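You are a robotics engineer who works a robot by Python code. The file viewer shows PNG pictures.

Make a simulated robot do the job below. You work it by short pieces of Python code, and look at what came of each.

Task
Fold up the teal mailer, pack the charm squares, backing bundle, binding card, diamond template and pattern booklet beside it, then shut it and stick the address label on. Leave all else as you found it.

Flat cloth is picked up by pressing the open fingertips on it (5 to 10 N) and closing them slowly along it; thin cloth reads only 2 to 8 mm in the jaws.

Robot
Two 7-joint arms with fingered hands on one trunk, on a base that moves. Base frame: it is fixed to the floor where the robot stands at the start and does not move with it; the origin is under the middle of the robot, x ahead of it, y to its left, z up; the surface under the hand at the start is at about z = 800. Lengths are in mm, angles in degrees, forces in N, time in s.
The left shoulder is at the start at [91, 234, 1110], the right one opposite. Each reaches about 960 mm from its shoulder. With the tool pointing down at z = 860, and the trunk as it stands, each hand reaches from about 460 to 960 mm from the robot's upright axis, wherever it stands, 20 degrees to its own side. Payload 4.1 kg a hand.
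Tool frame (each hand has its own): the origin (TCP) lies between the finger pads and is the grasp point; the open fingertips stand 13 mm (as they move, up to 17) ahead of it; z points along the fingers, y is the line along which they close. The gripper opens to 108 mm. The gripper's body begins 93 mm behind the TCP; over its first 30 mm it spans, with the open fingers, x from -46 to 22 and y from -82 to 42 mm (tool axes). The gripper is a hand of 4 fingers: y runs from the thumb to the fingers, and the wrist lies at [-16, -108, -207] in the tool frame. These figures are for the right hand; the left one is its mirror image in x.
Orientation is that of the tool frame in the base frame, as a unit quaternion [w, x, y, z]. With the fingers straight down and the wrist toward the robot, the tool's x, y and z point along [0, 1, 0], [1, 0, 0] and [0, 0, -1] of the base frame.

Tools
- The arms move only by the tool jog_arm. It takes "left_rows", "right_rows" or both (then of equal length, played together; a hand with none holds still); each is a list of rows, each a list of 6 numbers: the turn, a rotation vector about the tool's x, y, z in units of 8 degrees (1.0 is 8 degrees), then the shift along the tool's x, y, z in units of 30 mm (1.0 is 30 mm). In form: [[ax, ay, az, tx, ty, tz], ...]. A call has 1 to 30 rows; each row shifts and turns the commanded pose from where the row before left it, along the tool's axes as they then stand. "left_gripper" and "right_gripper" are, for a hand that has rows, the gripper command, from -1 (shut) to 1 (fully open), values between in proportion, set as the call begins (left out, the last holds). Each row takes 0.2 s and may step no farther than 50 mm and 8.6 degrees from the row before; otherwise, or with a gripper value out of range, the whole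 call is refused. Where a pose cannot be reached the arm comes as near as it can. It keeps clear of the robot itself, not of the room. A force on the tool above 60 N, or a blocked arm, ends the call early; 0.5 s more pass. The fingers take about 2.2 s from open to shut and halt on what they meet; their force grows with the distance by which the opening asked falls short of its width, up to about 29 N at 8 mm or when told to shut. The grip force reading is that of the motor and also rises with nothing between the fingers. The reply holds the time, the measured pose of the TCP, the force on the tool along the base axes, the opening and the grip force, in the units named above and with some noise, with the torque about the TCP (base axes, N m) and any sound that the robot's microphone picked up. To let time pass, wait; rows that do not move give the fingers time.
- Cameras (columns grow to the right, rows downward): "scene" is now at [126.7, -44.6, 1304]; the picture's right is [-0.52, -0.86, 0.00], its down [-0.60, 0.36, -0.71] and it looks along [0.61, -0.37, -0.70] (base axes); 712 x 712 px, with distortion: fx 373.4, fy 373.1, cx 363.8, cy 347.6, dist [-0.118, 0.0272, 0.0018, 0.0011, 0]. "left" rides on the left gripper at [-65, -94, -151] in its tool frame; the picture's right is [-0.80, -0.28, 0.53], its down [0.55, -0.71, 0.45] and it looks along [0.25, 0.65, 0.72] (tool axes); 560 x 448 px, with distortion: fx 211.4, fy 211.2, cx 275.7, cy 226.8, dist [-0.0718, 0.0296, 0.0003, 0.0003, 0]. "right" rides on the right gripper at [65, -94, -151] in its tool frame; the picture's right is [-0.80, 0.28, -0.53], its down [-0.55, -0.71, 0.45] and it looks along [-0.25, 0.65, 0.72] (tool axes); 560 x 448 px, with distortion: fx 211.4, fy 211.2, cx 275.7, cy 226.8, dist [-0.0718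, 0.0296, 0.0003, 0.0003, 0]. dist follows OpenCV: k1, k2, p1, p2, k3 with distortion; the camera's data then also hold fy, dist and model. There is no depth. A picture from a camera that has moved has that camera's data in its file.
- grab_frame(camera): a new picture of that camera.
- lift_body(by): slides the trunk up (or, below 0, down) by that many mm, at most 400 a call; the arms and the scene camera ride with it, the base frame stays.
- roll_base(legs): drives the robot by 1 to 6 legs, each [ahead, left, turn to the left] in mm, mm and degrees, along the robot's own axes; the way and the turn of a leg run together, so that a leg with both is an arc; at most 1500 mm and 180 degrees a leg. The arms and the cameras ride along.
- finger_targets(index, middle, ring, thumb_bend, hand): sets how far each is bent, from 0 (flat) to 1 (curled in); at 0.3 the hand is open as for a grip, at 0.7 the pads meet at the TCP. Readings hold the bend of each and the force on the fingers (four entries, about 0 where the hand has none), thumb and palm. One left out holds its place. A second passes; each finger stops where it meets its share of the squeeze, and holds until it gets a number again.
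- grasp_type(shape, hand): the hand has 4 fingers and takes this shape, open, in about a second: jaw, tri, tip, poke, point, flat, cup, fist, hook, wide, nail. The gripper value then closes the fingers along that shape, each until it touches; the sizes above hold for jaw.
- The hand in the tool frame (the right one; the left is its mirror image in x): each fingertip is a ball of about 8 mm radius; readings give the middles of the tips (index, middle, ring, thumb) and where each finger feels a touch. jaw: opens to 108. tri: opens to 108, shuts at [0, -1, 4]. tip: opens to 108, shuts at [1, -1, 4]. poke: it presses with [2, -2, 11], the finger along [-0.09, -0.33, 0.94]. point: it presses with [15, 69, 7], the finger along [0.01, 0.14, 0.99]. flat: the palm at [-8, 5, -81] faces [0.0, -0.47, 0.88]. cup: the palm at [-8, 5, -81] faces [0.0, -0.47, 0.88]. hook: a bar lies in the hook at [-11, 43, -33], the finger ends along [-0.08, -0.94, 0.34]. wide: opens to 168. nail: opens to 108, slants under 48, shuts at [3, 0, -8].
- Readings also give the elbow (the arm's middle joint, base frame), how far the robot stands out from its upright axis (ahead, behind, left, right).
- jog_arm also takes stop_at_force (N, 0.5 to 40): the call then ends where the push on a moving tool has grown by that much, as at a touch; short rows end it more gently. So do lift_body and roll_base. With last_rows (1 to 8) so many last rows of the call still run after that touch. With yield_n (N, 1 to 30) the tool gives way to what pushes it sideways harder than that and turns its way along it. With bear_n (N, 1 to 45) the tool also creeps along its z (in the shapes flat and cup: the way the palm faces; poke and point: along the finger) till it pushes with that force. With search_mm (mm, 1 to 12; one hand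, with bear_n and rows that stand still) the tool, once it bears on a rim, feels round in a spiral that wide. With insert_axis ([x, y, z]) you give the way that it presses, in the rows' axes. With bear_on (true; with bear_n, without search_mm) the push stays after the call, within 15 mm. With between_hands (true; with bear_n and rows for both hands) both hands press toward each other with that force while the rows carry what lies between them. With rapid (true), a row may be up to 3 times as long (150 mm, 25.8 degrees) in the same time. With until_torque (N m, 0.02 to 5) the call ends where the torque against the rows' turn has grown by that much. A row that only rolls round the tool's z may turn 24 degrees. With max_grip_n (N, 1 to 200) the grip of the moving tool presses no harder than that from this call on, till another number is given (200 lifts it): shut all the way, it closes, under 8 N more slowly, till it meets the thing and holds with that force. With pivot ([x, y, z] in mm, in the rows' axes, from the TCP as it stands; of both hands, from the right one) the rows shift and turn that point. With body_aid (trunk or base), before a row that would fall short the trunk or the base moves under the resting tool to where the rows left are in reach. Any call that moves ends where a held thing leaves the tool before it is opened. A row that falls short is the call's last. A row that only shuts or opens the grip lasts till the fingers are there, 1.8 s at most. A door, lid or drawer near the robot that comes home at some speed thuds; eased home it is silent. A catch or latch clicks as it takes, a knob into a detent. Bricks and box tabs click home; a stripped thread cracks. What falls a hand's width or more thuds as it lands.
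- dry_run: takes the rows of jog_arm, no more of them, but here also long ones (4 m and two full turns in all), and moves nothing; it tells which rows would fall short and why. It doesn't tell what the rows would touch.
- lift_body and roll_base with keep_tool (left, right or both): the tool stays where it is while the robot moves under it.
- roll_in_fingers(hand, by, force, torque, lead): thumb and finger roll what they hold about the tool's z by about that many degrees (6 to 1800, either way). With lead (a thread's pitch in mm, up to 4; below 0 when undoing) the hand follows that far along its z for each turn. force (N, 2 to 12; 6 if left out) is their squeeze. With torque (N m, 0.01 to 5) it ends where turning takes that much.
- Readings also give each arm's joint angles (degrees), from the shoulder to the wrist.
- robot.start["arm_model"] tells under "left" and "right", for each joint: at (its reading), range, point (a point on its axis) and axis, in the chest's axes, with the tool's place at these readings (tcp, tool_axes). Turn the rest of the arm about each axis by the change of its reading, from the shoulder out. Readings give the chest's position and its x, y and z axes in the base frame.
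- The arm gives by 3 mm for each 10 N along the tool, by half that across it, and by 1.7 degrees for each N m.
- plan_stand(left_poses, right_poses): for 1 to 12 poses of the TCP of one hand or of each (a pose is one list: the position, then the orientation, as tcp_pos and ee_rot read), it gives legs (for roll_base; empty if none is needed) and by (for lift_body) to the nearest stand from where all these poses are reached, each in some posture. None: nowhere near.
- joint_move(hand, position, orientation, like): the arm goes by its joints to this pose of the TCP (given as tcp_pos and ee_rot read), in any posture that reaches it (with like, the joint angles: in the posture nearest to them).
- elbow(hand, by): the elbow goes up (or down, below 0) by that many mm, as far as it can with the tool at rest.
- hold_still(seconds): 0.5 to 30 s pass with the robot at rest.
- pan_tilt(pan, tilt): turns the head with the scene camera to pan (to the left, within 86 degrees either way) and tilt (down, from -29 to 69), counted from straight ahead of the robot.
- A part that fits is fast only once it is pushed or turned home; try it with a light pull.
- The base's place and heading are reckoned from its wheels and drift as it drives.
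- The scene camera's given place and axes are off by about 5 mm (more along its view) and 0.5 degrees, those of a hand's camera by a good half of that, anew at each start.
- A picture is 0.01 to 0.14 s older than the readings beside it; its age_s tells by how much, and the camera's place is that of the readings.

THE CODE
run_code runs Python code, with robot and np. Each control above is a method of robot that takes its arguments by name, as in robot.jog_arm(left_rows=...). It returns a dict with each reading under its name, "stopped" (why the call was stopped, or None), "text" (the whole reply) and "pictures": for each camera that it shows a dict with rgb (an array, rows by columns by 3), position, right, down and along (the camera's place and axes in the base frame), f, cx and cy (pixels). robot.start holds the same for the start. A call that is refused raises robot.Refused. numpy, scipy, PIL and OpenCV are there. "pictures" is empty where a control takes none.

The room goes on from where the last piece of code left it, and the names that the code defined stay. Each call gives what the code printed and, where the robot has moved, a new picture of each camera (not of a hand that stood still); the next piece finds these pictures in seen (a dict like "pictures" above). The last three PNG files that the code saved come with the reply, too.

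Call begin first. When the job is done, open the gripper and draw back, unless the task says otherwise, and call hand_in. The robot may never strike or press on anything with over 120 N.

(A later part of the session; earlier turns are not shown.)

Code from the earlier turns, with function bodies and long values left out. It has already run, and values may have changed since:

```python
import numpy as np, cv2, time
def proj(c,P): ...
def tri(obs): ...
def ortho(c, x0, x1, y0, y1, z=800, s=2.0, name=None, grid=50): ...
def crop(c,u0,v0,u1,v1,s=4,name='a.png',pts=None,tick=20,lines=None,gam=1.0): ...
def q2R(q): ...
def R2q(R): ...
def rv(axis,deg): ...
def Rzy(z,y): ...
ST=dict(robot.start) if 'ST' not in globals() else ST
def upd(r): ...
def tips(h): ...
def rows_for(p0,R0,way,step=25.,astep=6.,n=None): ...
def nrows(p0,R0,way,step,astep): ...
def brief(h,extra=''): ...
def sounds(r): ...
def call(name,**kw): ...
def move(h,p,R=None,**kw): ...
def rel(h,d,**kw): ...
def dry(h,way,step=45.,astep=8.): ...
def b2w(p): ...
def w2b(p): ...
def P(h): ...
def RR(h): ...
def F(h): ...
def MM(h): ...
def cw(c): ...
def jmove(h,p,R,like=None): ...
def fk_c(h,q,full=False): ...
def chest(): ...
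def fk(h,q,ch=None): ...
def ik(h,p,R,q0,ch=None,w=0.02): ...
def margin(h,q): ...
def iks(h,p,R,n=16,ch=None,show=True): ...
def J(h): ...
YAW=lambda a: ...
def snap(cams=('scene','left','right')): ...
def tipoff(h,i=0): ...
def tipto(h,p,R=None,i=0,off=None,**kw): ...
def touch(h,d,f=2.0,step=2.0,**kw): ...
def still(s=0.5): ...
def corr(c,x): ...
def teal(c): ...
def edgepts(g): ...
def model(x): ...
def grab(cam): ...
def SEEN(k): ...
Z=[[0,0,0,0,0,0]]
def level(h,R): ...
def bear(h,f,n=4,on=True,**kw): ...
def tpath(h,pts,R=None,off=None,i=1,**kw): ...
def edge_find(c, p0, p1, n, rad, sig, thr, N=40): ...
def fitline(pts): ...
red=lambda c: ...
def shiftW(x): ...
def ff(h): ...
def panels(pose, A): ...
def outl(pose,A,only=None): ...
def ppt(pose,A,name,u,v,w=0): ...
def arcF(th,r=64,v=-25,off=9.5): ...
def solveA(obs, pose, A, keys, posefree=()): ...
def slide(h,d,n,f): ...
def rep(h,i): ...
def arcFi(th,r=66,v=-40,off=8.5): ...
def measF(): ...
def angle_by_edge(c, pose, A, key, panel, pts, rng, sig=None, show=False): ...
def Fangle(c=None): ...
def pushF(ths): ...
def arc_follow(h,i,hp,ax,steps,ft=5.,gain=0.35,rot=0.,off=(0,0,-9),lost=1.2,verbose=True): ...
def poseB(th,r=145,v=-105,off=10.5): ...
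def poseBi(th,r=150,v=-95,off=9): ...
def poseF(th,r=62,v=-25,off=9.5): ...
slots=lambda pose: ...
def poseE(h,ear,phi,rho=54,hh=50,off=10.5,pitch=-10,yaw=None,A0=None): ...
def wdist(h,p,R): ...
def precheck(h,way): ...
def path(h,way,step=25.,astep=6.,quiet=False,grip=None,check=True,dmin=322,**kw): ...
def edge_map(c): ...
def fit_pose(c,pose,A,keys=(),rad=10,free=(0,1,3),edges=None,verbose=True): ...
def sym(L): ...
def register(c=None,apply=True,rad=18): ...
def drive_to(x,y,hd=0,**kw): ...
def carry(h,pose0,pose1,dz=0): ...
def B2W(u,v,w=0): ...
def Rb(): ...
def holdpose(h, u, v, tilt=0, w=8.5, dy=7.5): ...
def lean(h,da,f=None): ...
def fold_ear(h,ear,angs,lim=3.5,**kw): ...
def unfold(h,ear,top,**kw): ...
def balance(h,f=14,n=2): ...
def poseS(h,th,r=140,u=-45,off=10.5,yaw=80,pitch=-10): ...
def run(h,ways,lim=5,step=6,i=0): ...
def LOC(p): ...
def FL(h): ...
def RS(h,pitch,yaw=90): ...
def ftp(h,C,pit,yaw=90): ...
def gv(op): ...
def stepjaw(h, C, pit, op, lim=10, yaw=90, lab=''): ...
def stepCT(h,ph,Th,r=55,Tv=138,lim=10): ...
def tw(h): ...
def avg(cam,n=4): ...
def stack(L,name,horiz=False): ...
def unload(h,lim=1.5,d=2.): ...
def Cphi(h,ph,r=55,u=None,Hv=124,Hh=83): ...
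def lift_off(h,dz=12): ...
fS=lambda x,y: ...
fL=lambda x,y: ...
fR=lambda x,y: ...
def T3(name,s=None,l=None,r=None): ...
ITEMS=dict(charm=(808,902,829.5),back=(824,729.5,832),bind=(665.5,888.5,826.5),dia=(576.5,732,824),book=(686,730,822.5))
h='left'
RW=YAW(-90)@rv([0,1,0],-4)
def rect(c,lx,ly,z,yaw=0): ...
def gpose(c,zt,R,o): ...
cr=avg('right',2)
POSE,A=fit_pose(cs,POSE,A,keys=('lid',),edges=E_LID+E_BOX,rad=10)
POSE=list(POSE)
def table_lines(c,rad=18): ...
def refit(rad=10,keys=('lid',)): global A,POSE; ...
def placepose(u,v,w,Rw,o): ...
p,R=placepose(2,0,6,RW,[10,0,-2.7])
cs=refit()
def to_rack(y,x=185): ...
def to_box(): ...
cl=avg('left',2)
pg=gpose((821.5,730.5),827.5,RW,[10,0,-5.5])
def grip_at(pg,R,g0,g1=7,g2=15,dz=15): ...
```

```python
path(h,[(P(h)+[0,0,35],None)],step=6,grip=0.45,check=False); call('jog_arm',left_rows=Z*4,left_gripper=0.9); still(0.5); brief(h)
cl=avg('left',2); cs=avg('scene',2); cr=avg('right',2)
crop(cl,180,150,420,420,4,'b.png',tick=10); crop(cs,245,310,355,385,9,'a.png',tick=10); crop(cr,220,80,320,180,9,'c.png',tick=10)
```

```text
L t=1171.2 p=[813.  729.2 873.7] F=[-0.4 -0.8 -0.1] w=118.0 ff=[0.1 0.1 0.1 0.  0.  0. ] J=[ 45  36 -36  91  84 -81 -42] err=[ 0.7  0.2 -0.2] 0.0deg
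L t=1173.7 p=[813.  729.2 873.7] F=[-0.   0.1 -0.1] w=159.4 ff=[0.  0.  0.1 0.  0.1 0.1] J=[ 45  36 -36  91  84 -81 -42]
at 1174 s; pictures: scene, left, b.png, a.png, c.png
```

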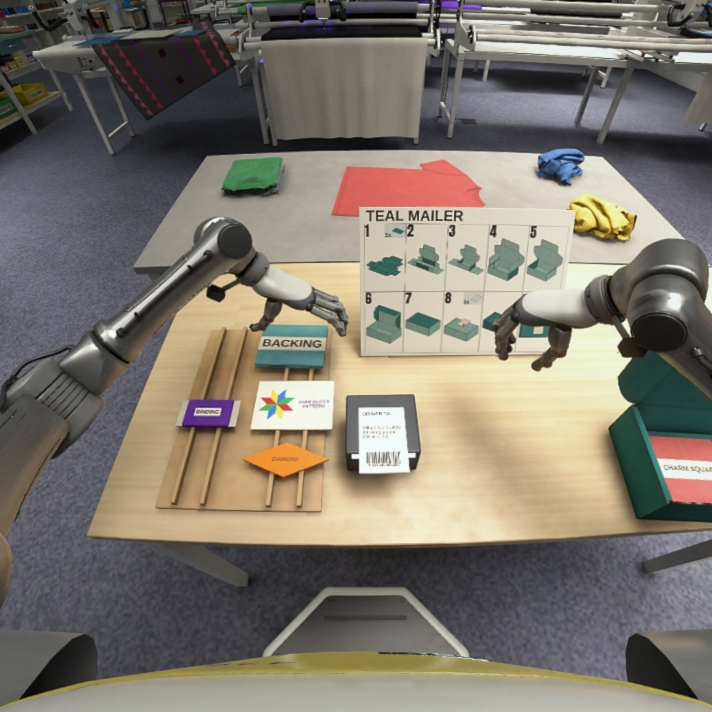

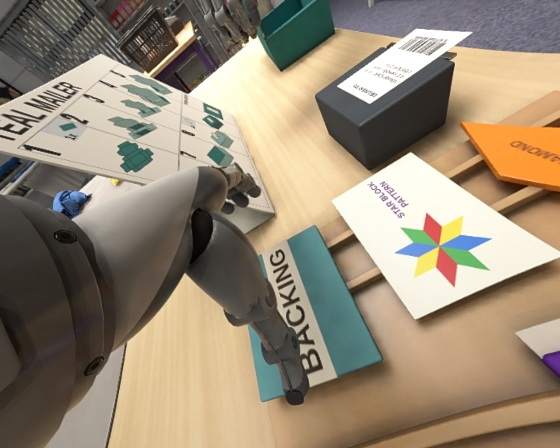

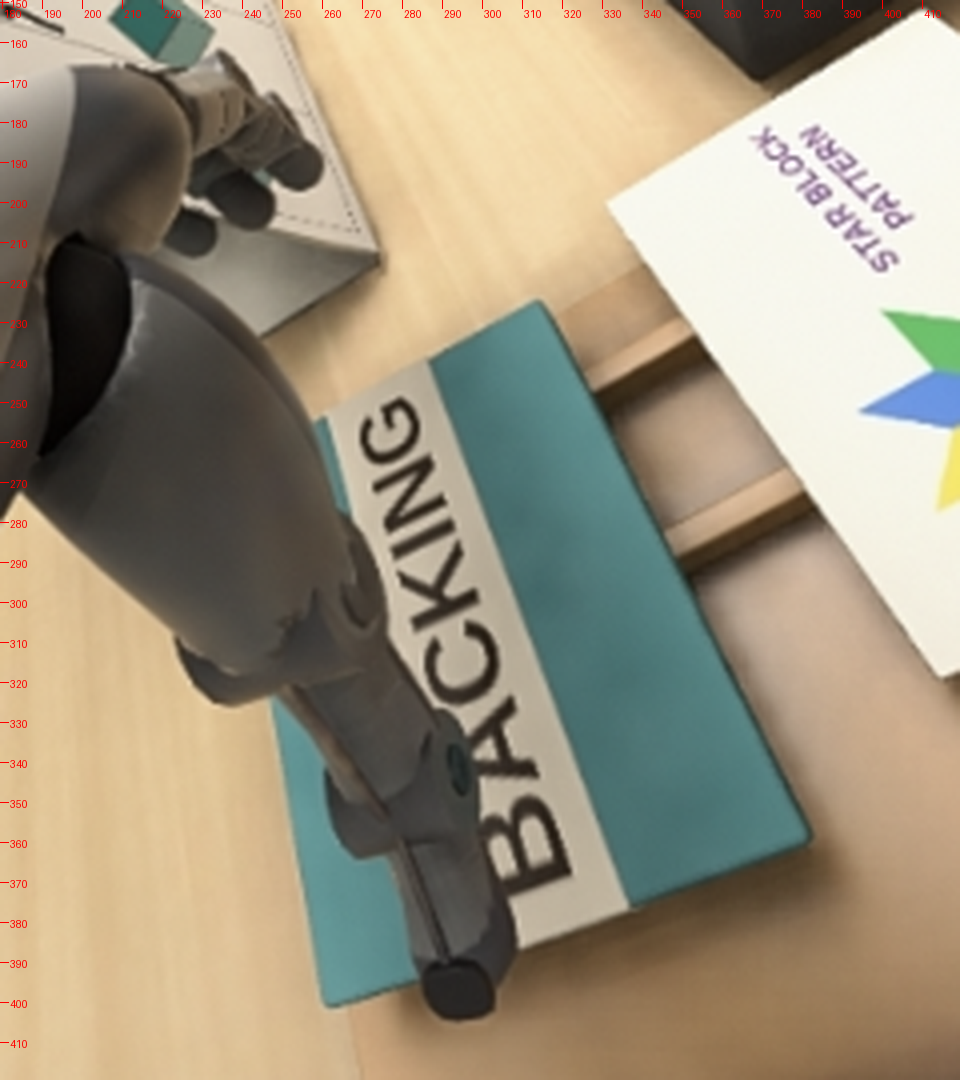

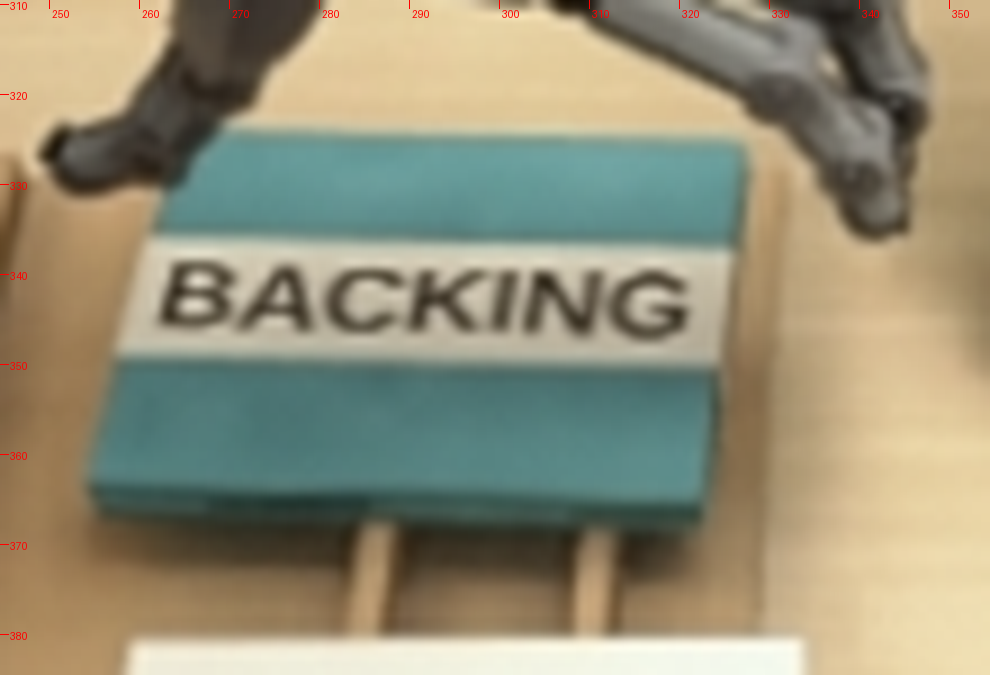

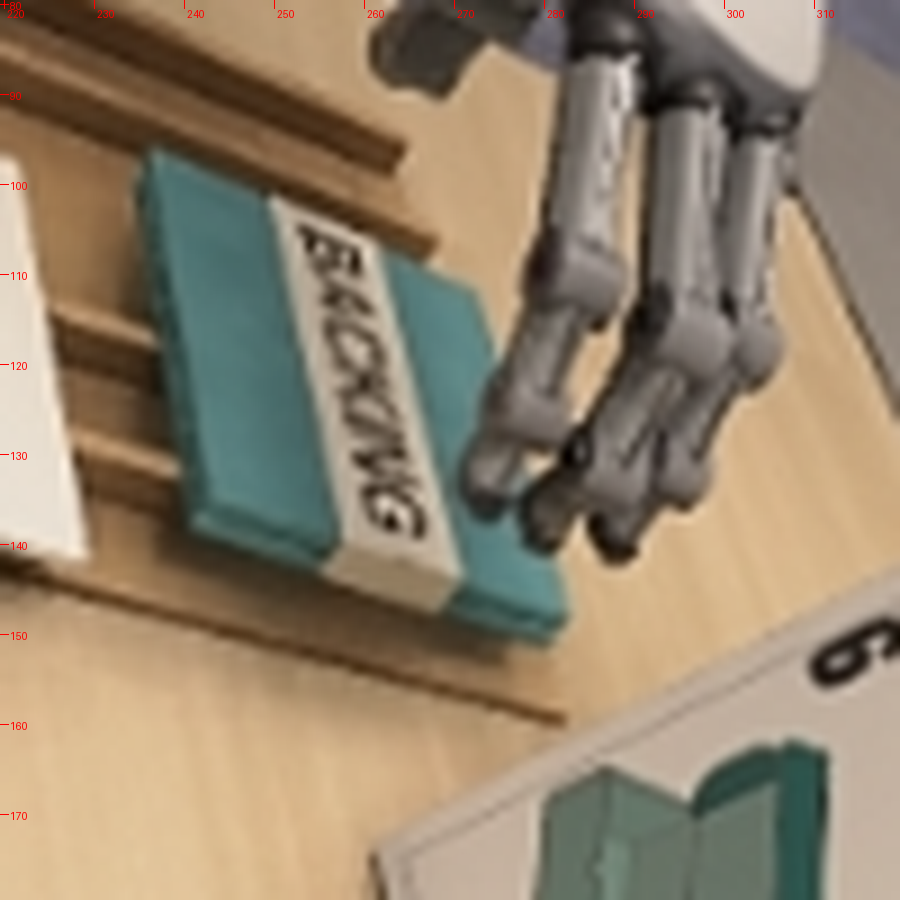

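```python
CS1,CL1,CR1=cs,cl,cr
fS=lambda x,y:(245+x/9-.5,310+y/9-.5); fL=lambda x,y:(180+x/4-.5,150+y/4-.5); fR=lambda x,y:(220+x/9-.5,80+y/9-.5)
a=T3('FL',(86,481),(812,840),(152,147)); b=T3('FR',(706,500),(538,299),(197,508)); c=T3('BR',(748,145),None,(566,600)); d=T3('BL',None,(326,1006),(473,287))
T3('FR bottom',(701,530),None,(192,533))
print(np.linalg.norm(a-b),np.linalg.norm(d-c),np.linalg.norm(a-d),np.linalg.norm(b-c),(a+b+c+d)/4,np.degrees(np.arctan2(-(a-b+d-c)[0],(a-b+d-c)[1])))
```

```text
FL [774.4 819.7 833.9] [0.3, 0.5, 0.5]
FR [768.6 679.5 830.9] [1.2, 0.9, 1.9]
BR [870.3 675.8 838.9] [0.3, 0.3]
BL [881.  815.3 834.6] [1.1, 1.1]
FR bottom [770.2 682.2 820.1] [0.3, 0.3]
140.33500825113808 140.0541753227205 106.67602114196978 102.10512831212522 [823.6 747.6 834.6] -3.3515500162788205
at 1174 s; pictures: none, as the robot has not moved
```

```python
R0W=YAW(0)@rv([0,1,0],-4)@rv([1,0,0],-0.7)
Rg=rv([0,0,1],-3)@R0W
pg=gpose((823.5,747.5),829,Rg,[9,0,3.8])
q,e=ik(h,pg,Rg,J(h)); print(np.round(q),e,margin(h,q),wdist(h,pg,Rg))
path(h,[(P(h)+[-20,10,40],None),(pg+[-15,0,70],YAW(-45)),(pg+[0,0,60],Rg),(pg+[0,0,25],Rg)],step=15,astep=6,grip=0.48); still(0.5)
cl=avg('left',2)
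crop(cl,180,120,420,400,4,'b.png',lines=[rect((823.5,747.5),105,140,833,-3),rect(ITEMS['book'],105,148,822.5)])
print(tips(h))
```

```text
[ 23.  12. -25. 103.   6. -83.  33.] 0.022456691345629456 31.854658751806582 495.9991559373488
L t=1178.8 p=[820.9 738.  858.8] F=[1.1 0.2 0.7] w=123.2 ff=[0.  0.  0.1 0.  0.1 0.1] J=[ 28  25 -36 109  14 -84  48] err=[-2.1 -0.8  0.4] 0.1deg
[[889.8 726.7 861.2]
 [891.9 744.7 858.9]
 [893.1 761.8 862.9]
 [752.4 749.7 860.3]]
at 1179 s; pictures: scene, left, b.png
```

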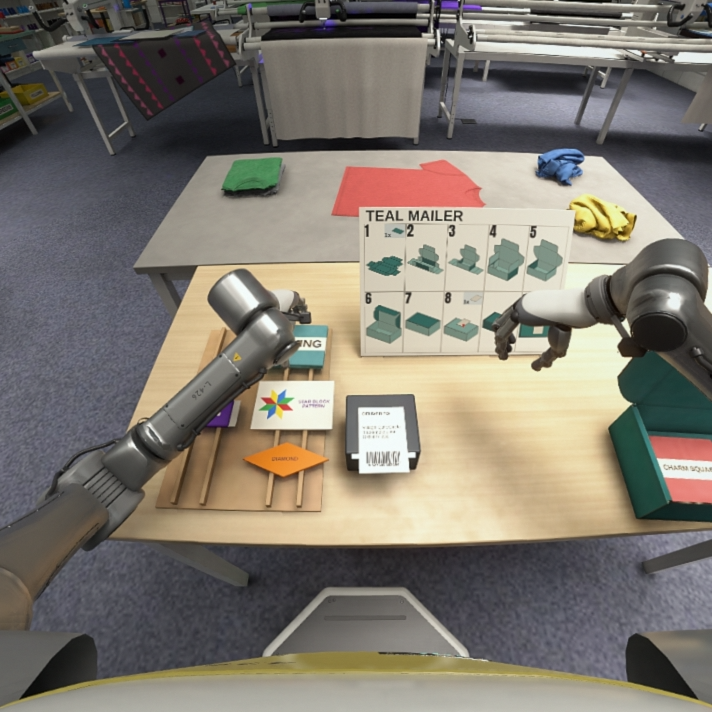

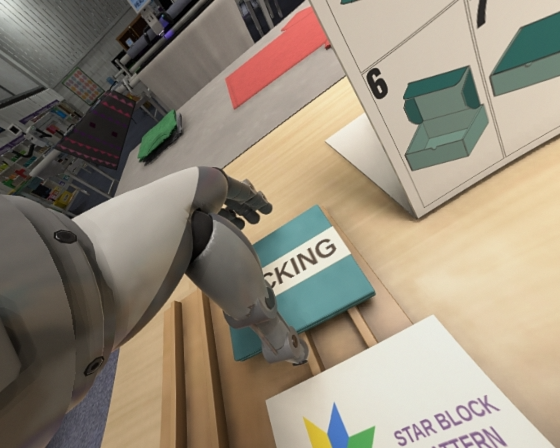

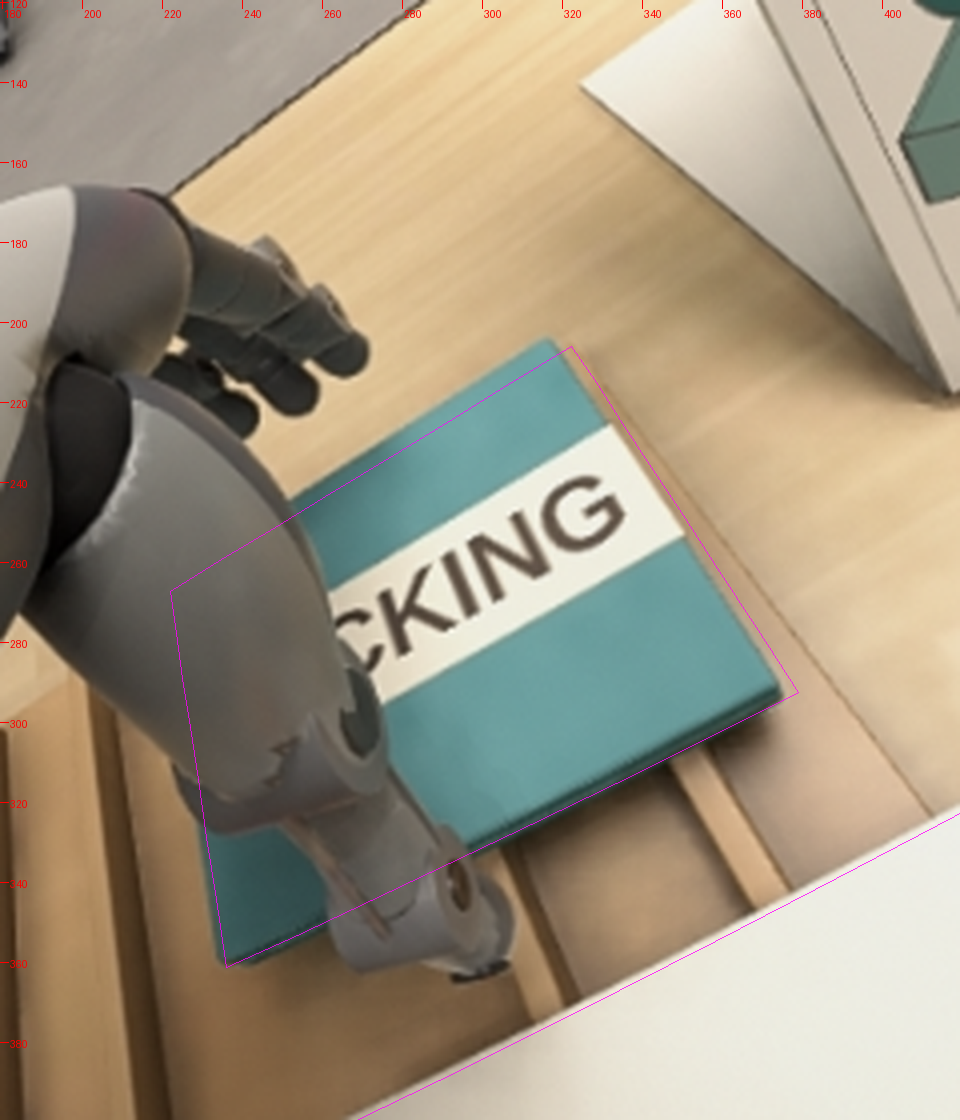

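```python
pg=gpose((827,749.5),828.5,Rg,[9,0,3.5])
grip_at(pg,Rg,0.48,7,16)
cl=avg('left',2); crop(cl,180,120,420,400,4,'b.png'); cr=avg('right',2); crop(cr,210,60,330,180,8,'c.png')
```

```text
L t=1180.7 p=[829.  741.8 831.5] F=[ 0.2 -0.6 -1.2] w=123.2 ff=[0.  0.  0.  0.  0.  0.1] J=[ 27  25 -36 105  13 -79  47] err=[ 2.5  1.  -1.1] 0.1deg
[[897.8 730.4 833.8]
 [899.9 748.4 831.5]
 [901.2 765.5 835.5]
 [760.5 753.5 832.9]]
L t=1184.3 p=[825.7 742.1 832. ] F=[-0.3  0.5  2.4] w=107.5 ff=[4.  1.4 2.3 0.1 7.3 0. ] J=[ 28  25 -36 105  14 -80  47] 
[[887.4 729.2 830. ]
 [885.8 749.3 827.8]
 [886.7 767.4 831. ]
 [762.9 753.6 830.6]] [[-8.9, 54.5, -1.4], [9.7, 53.2, 3.9], [27.1, 53.6, 0.0], [7.2, -56.2, -2.9]]
L t=1186.2 p=[825.7 742.1 831.9] F=[ 0.1 -1.   2.1] w=103.0 ff=[ 8.5  4.8  3.4  0.  16.6  0. ] J=[ 27  25 -36 105  14 -80  47] 
L t=1187.7 p=[828.  741.  846.1] F=[ 0.6  0.4 -0.4] w=103.1 ff=[ 7.5  4.4  3.4  0.  15.   0. ] J=[ 28  25 -36 107  14 -82  47] err=[ 2.4 -1.1 -0.8] 0.0deg
L t=1188.7 p=[828.1 740.9 846.1] F=[-0.2 -0.1 -0.8] w=103.9 ff=[ 7.5  4.6  3.4  0.1 15.2  0. ] J=[ 28  25 -36 107  14 -82  47] 
[0.29, -0.26, -0.78] [[-9.1, 53.8, -0.6], [9.1, 53.7, 4.8], [27.0, 53.8, 0.1], [6.6, -56.2, -3.0]]
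at 1189 s; pictures: scene, left, b.png, c.png
```

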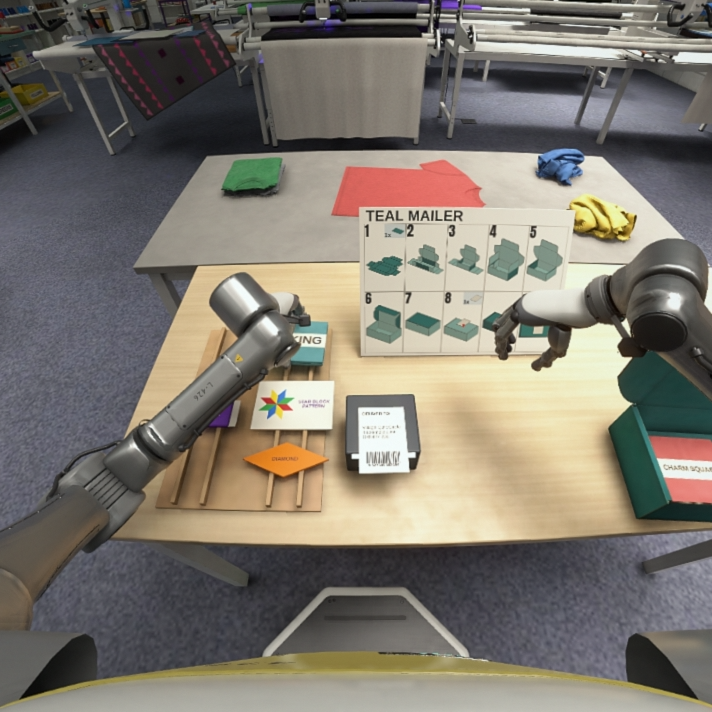

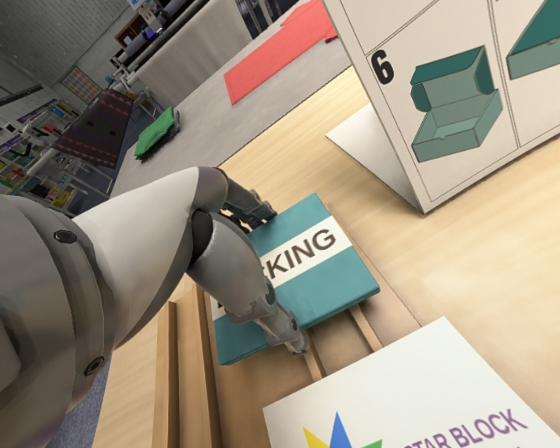

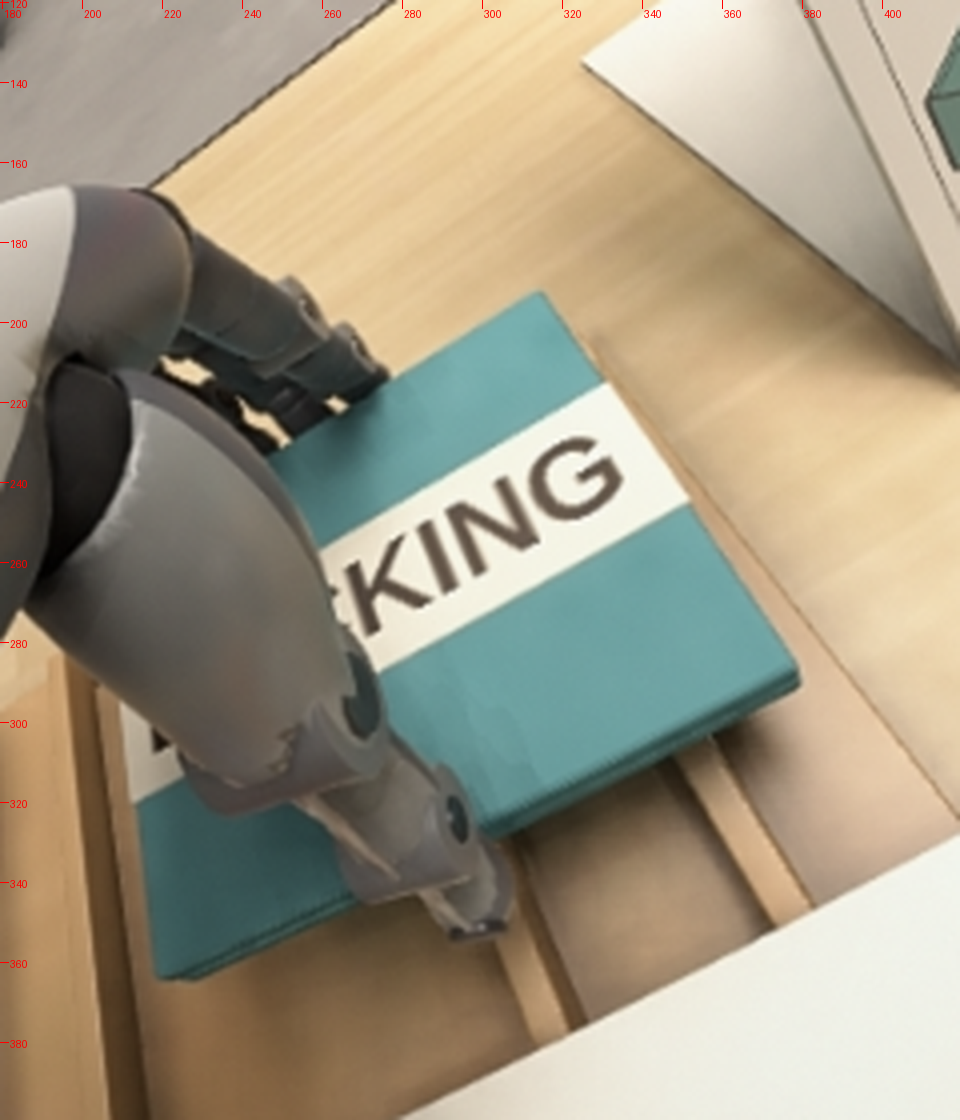

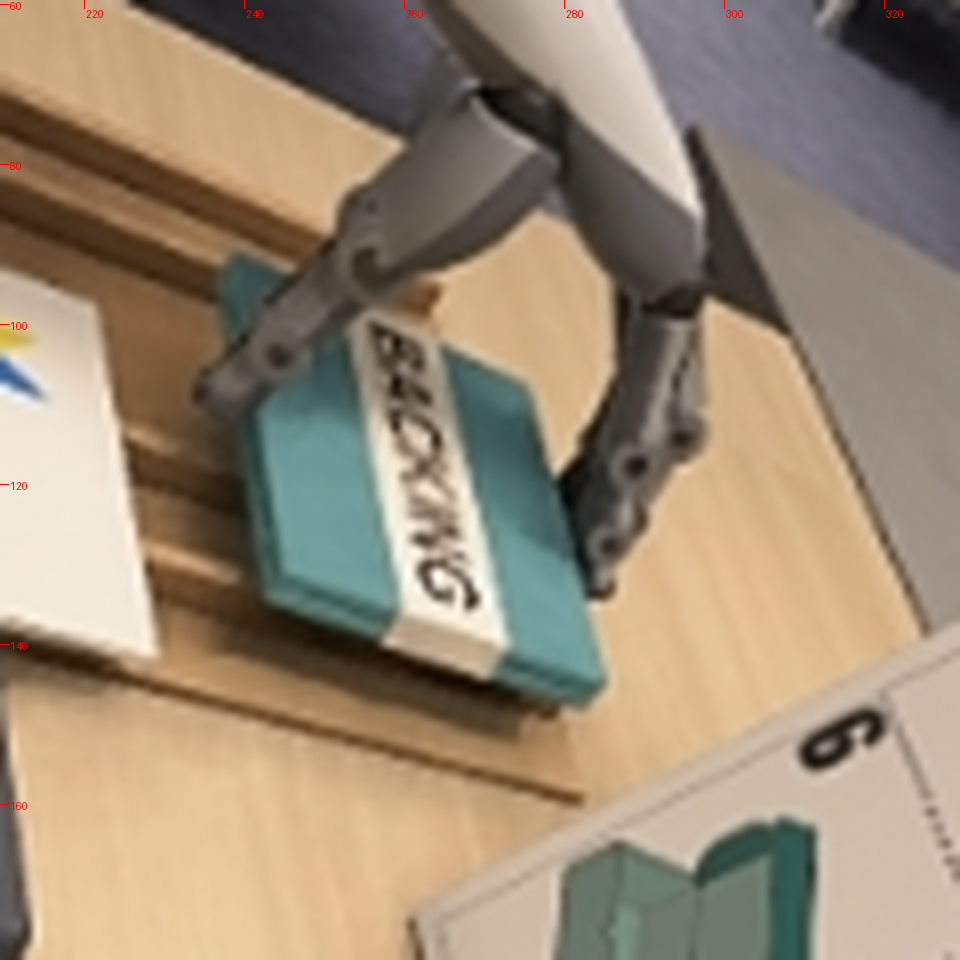

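```python
rel(h,[0,0,35],step=10); path(h,[(P(h)+[-75,0,65],R0W)],step=15); print(tw(h))
cs=to_box(); brief(h); print(tw(h))
p,R=placepose(-3,0,11+9,R0W,[9,0,3.5])
path(h,[(np.r_[p[:2],P(h)[2]],R),(p+[0,0,78],R)],step=12,astep=3,stop_at_force=3); print(LOC(tips(h)))
cl=avg('left',2); crop(cl,140,120,440,440,3,'b.png',lines=outl(POSE,A,['F','B','oL','oR']))
cr=avg('right',2); crop(cr,180,30,360,200,5.5,'c.png')
```

```text
L t=1190.0 p=[827.8 741.6 880.7] F=[ 0.2  0.7 -0.4] w=104.3 ff=[ 7.4  4.1  3.4  0.  14.7  0. ] J=[ 30  26 -34 110  16 -86  47] err=[-0.2  0.8 -0.4] 0.0deg
L t=1191.8 p=[753.2 743.2 947.1] F=[ 0.8 -0.3 -0.7] w=104.4 ff=[ 8.   4.1  4.   0.1 15.9  0. ] J=[  29   26  -33  128   16 -104   53] err=[0.4 1.5 1.4] 0.5deg
[[-9.6, 53.1, 1.1], [8.6, 53.7, 4.7], [27.3, 53.7, 0.4], [7.1, -56.8, -2.8]]
robot at [-67.7 597.6] 0.3
robot at [-75.4 -85.6] 0.4
register 44 34 [-1.05, -18.34, -0.45] med 0.31
fit [539.2   5.2 802.   -6.1] {'lid': -1.5} 64 / 98 med 0.13
L t=1198.8 p=[499.3  40.6 946.5] F=[ 0.6 -0.2 -1.6] w=104.2 ff=[ 9.7  3.8  2.5  0.1 16.1  0. ] J=[  29   26  -33  128   16 -104   53] 
[[-9.0, 52.8, 2.1], [9.5, 52.9, 4.9], [27.4, 52.3, 0.9], [7.5, -56.7, -3.5]]
L t=1203.2 p=[537.3  -3.4 905.3] F=[-0.  -0.2 -0.8] w=103.8 ff=[ 9.7  4.3  2.2  0.1 16.3  0. ] J=[ 31  23 -38 117  15 -93  49] err=[ 2.1 -0.2  1.2] 0.4deg
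[[ 58.8 -17.1 100.7]
 [ 57.5  -0.2  99.2]
 [ 57.6  17.6 102.2]
 [-64.8  -0.5 101.1]]
at 1203 s; pictures: scene, right, left, b.png, c.png
```

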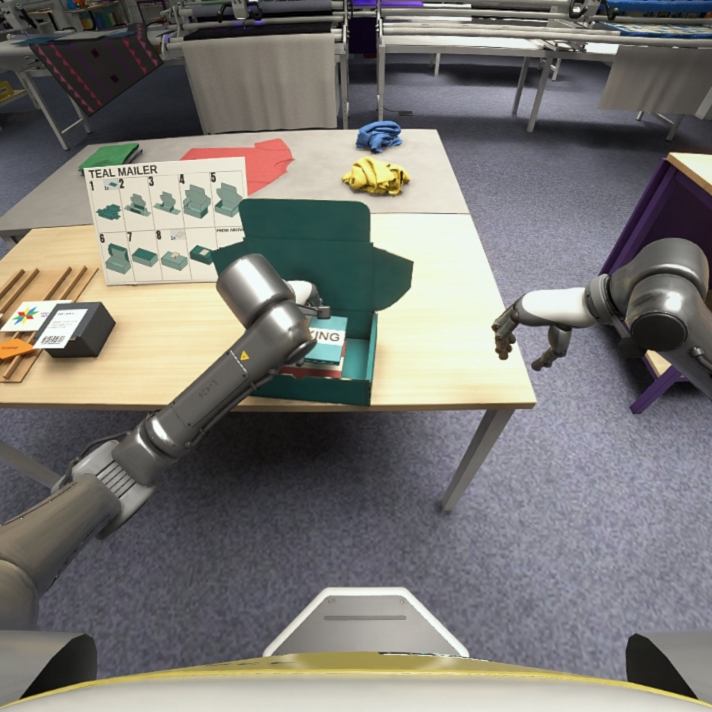

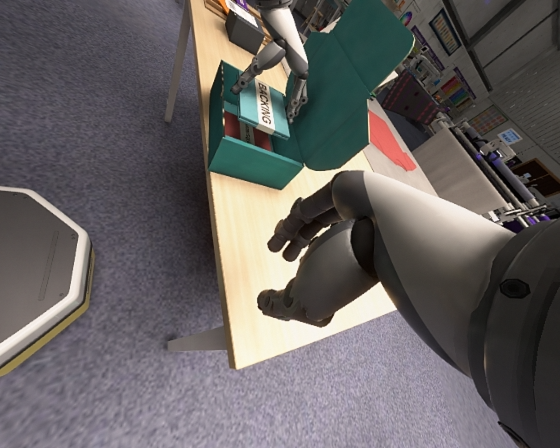

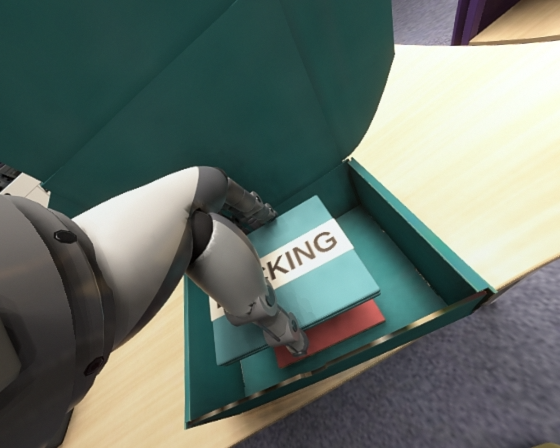

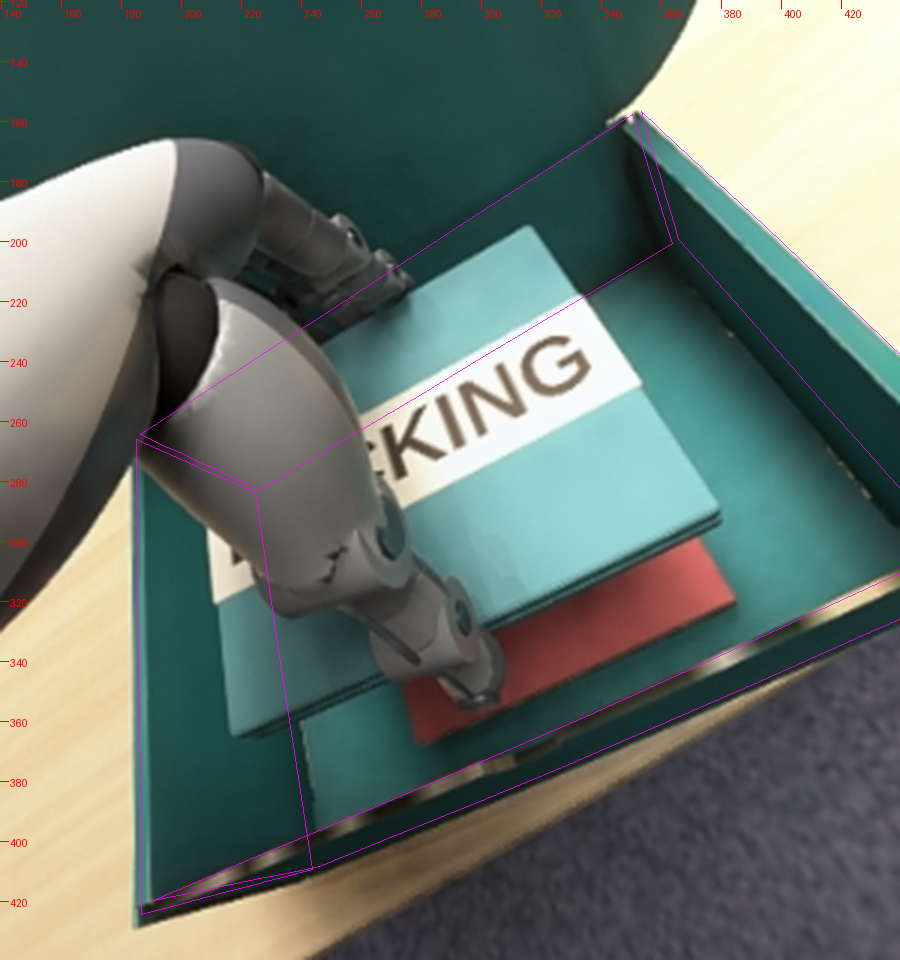

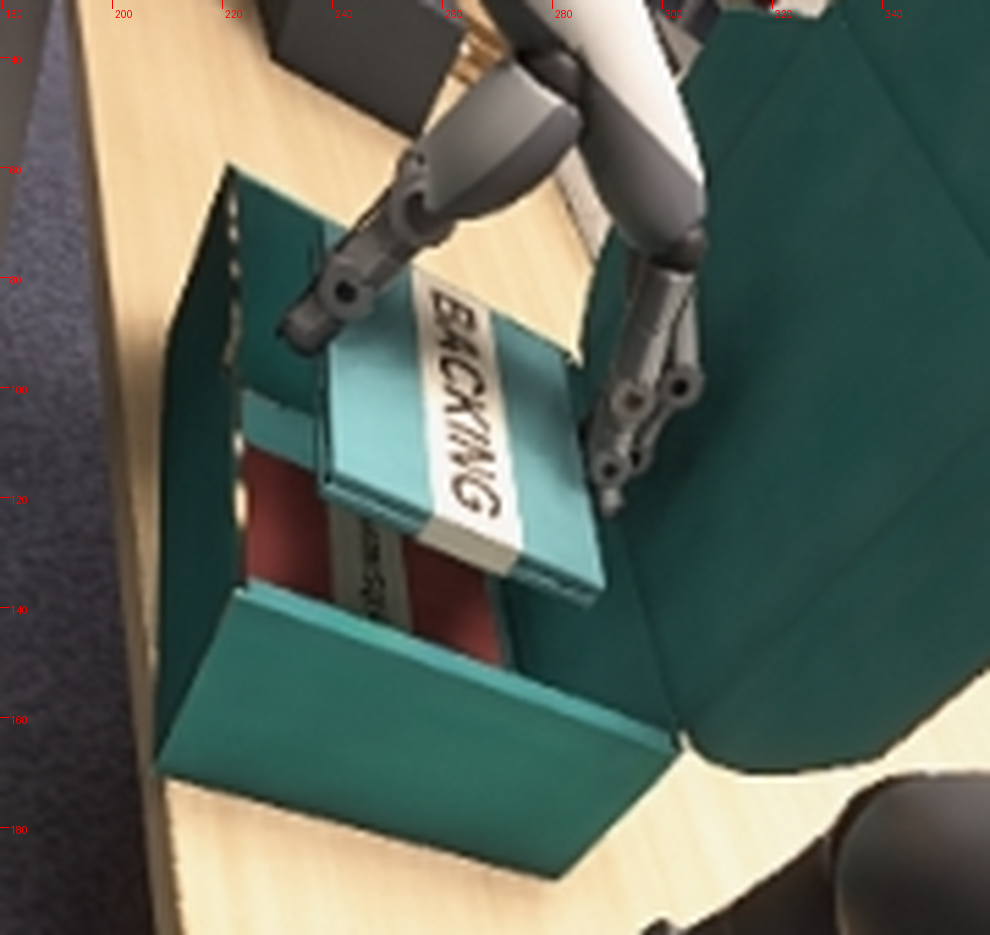

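```python
p=p+Rb()@[1,0,0]
path(h,[(p+[0,0,10],R)],step=8,stop_at_force=3)
touch(h,[0,0,-16],f=2.5,step=1.2); print(LOC(tips(h)))
call('jog_arm',left_rows=Z*5,left_gripper=0.40); still(0.5); brief(h); print(LOC(tips(h)))
path(h,[(P(h)+[0,0,22],R)],step=5,check=False,stop_at_force=4); call('jog_arm',left_rows=Z*3,left_gripper=0.1)
path(h,[(p+[0,0,100],R),(p+[-30,40,120],YAW(-10))],step=18)
cs=refit(); cl=avg('left',2); crop(cl,140,120,440,440,3,'b.png')
```

```text
L t=1206.5 p=[534.3  -3.1 835.9] F=[-0.  -0.3  0. ] w=104.2 ff=[ 9.6  4.3  2.3  0.  16.4  0. ] J=[ 26  23 -40 111  11 -84  49] err=[-1.9  0.2 -0.2] 0.4deg
   STOP: stopped in row 8 (left hand): the force on the tool changed by as much as was asked; the commanded pose now lies on the row's line, as far along as the tool got
L t=1208.6 p=[535.4  -3.1 829.3] F=[0.9 0.1 1.9] w=103.9 ff=[10.5  4.5  2.7  0.1 16.4  0. ] J=[ 25  23 -41 110  10 -82  49] err=[ 1.1 -0.1  9.4] 0.0deg
[[ 57.8 -18.2  24.7]
 [ 56.4   0.   22.4]
 [ 55.7  17.7  25.7]
 [-66.7  -0.5  25.1]]
L t=1211.4 p=[534.6  -3.6 829.2] F=[-0.4 -0.2  0. ] w=117.8 ff=[0.  0.1 0.  0.  0.  0. ] J=[ 26  23 -41 110  10 -82  49] 
[[ 62.6 -18.5  28. ]
 [ 63.2  -0.2  26.4]
 [ 63.6  17.8  28.6]
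 [-70.1  -1.   26.3]]
L t=1212.8 p=[535.1  -2.3 851.6] F=[-0.8 -0.5  0.7] w=117.8 ff=[0.1 0.  0.1 0.  0.  0. ] J=[ 27  23 -40 112  11 -86  49] err=[0.5 1.3 0.4] 0.6deg
L t=1216.2 p=[505.7  36.6 945.9] F=[-0.3  0.7  0.1] w=90.8 ff=[0.  0.  0.  0.  0.1 0. ] J=[  31   28  -34  127   20 -101   45] err=[-0.5 -0.1 -0.2] 0.6deg
fit [539.2   4.9 802.   -6. ] {'lid': -1.5} 62 / 98 med 0.13
at 1216 s; pictures: scene, left, b.png
```

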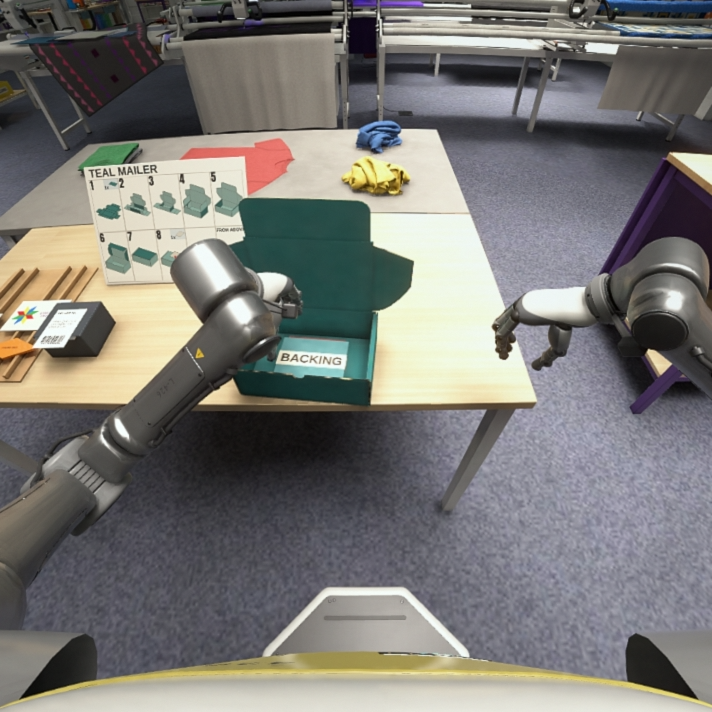

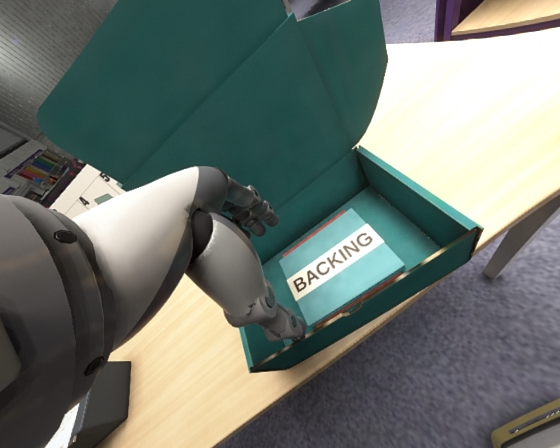

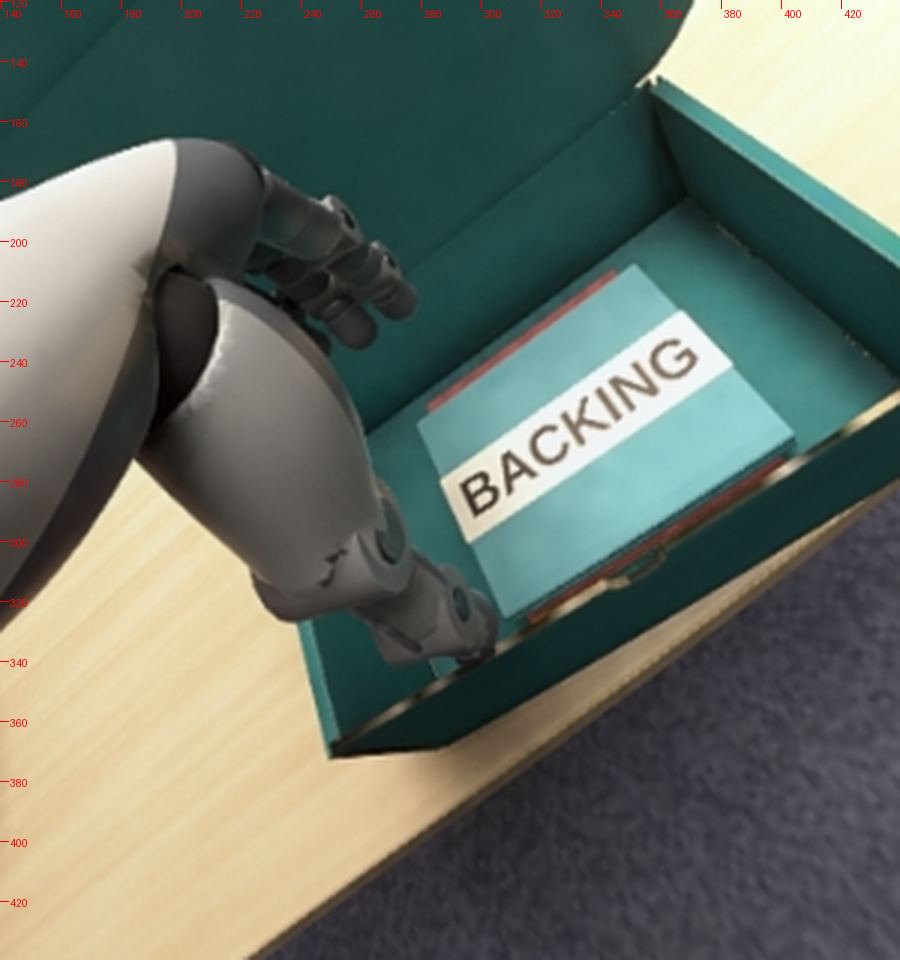

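```python
call('grasp_type',shape='tri',hand=h); still(1.0); print(ST['left_fingertips'])
call('jog_arm',left_rows=Z*5,left_gripper=gv(75)); still(0.5); print(ST['left_gripper_width'],ST['left_fingertips'])
to_rack(740,x=70)
Rg=YAW(0); pg=gpose((665.5,887),822.5,Rg,[0.5,0,3.5])
path(h,[(pg+[0,0,110],Rg),(pg+[0,0,30],Rg)],step=20); still(0.5)
cl=avg('left',2); cr=avg('right',2)
rails=[[(500,y,819),(890,y,819)] for y in (914,906,868,860,756,748,709,701)]
crop(cl,180,140,420,420,4,'b.png',lines=[rect(ITEMS['bind'],55,88,826.5)]+rails)
print(tips(h))
```

```text
[[-10.0, 59.3, 3.9], [10.3, 61.3, 4.2], [26.6, -7.6, -58.5], [7.0, -61.0, 2.7]]
76.9 [[-9.5, 45.8, 4.2], [9.2, 44.8, 4.1], [26.6, -7.6, -58.5], [4.7, -45.5, 2.9]]
robot at [-64. 733.] -0.1
robot at [ 70.6 734.7] -0.1
register 54 22 [-4.27, 6.94, -0.29] med 0.27
L t=1228.7 p=[664.5 886.1 855.2] F=[ 0.4  0.5 -0.6] w=76.9 ff=[0.  0.  0.1 0.  0.  0. ] J=[ 25  26 -39 116   9 -92  51] err=[-1.  -0.4 -0.8] 0.4deg
[[710.4 876.6 851.3]
 [709.4 895.3 851.4]
 [657.3 912.6 914.3]
 [619.1 890.7 853. ]]
at 1229 s; pictures: scene, right, left, b.png
```

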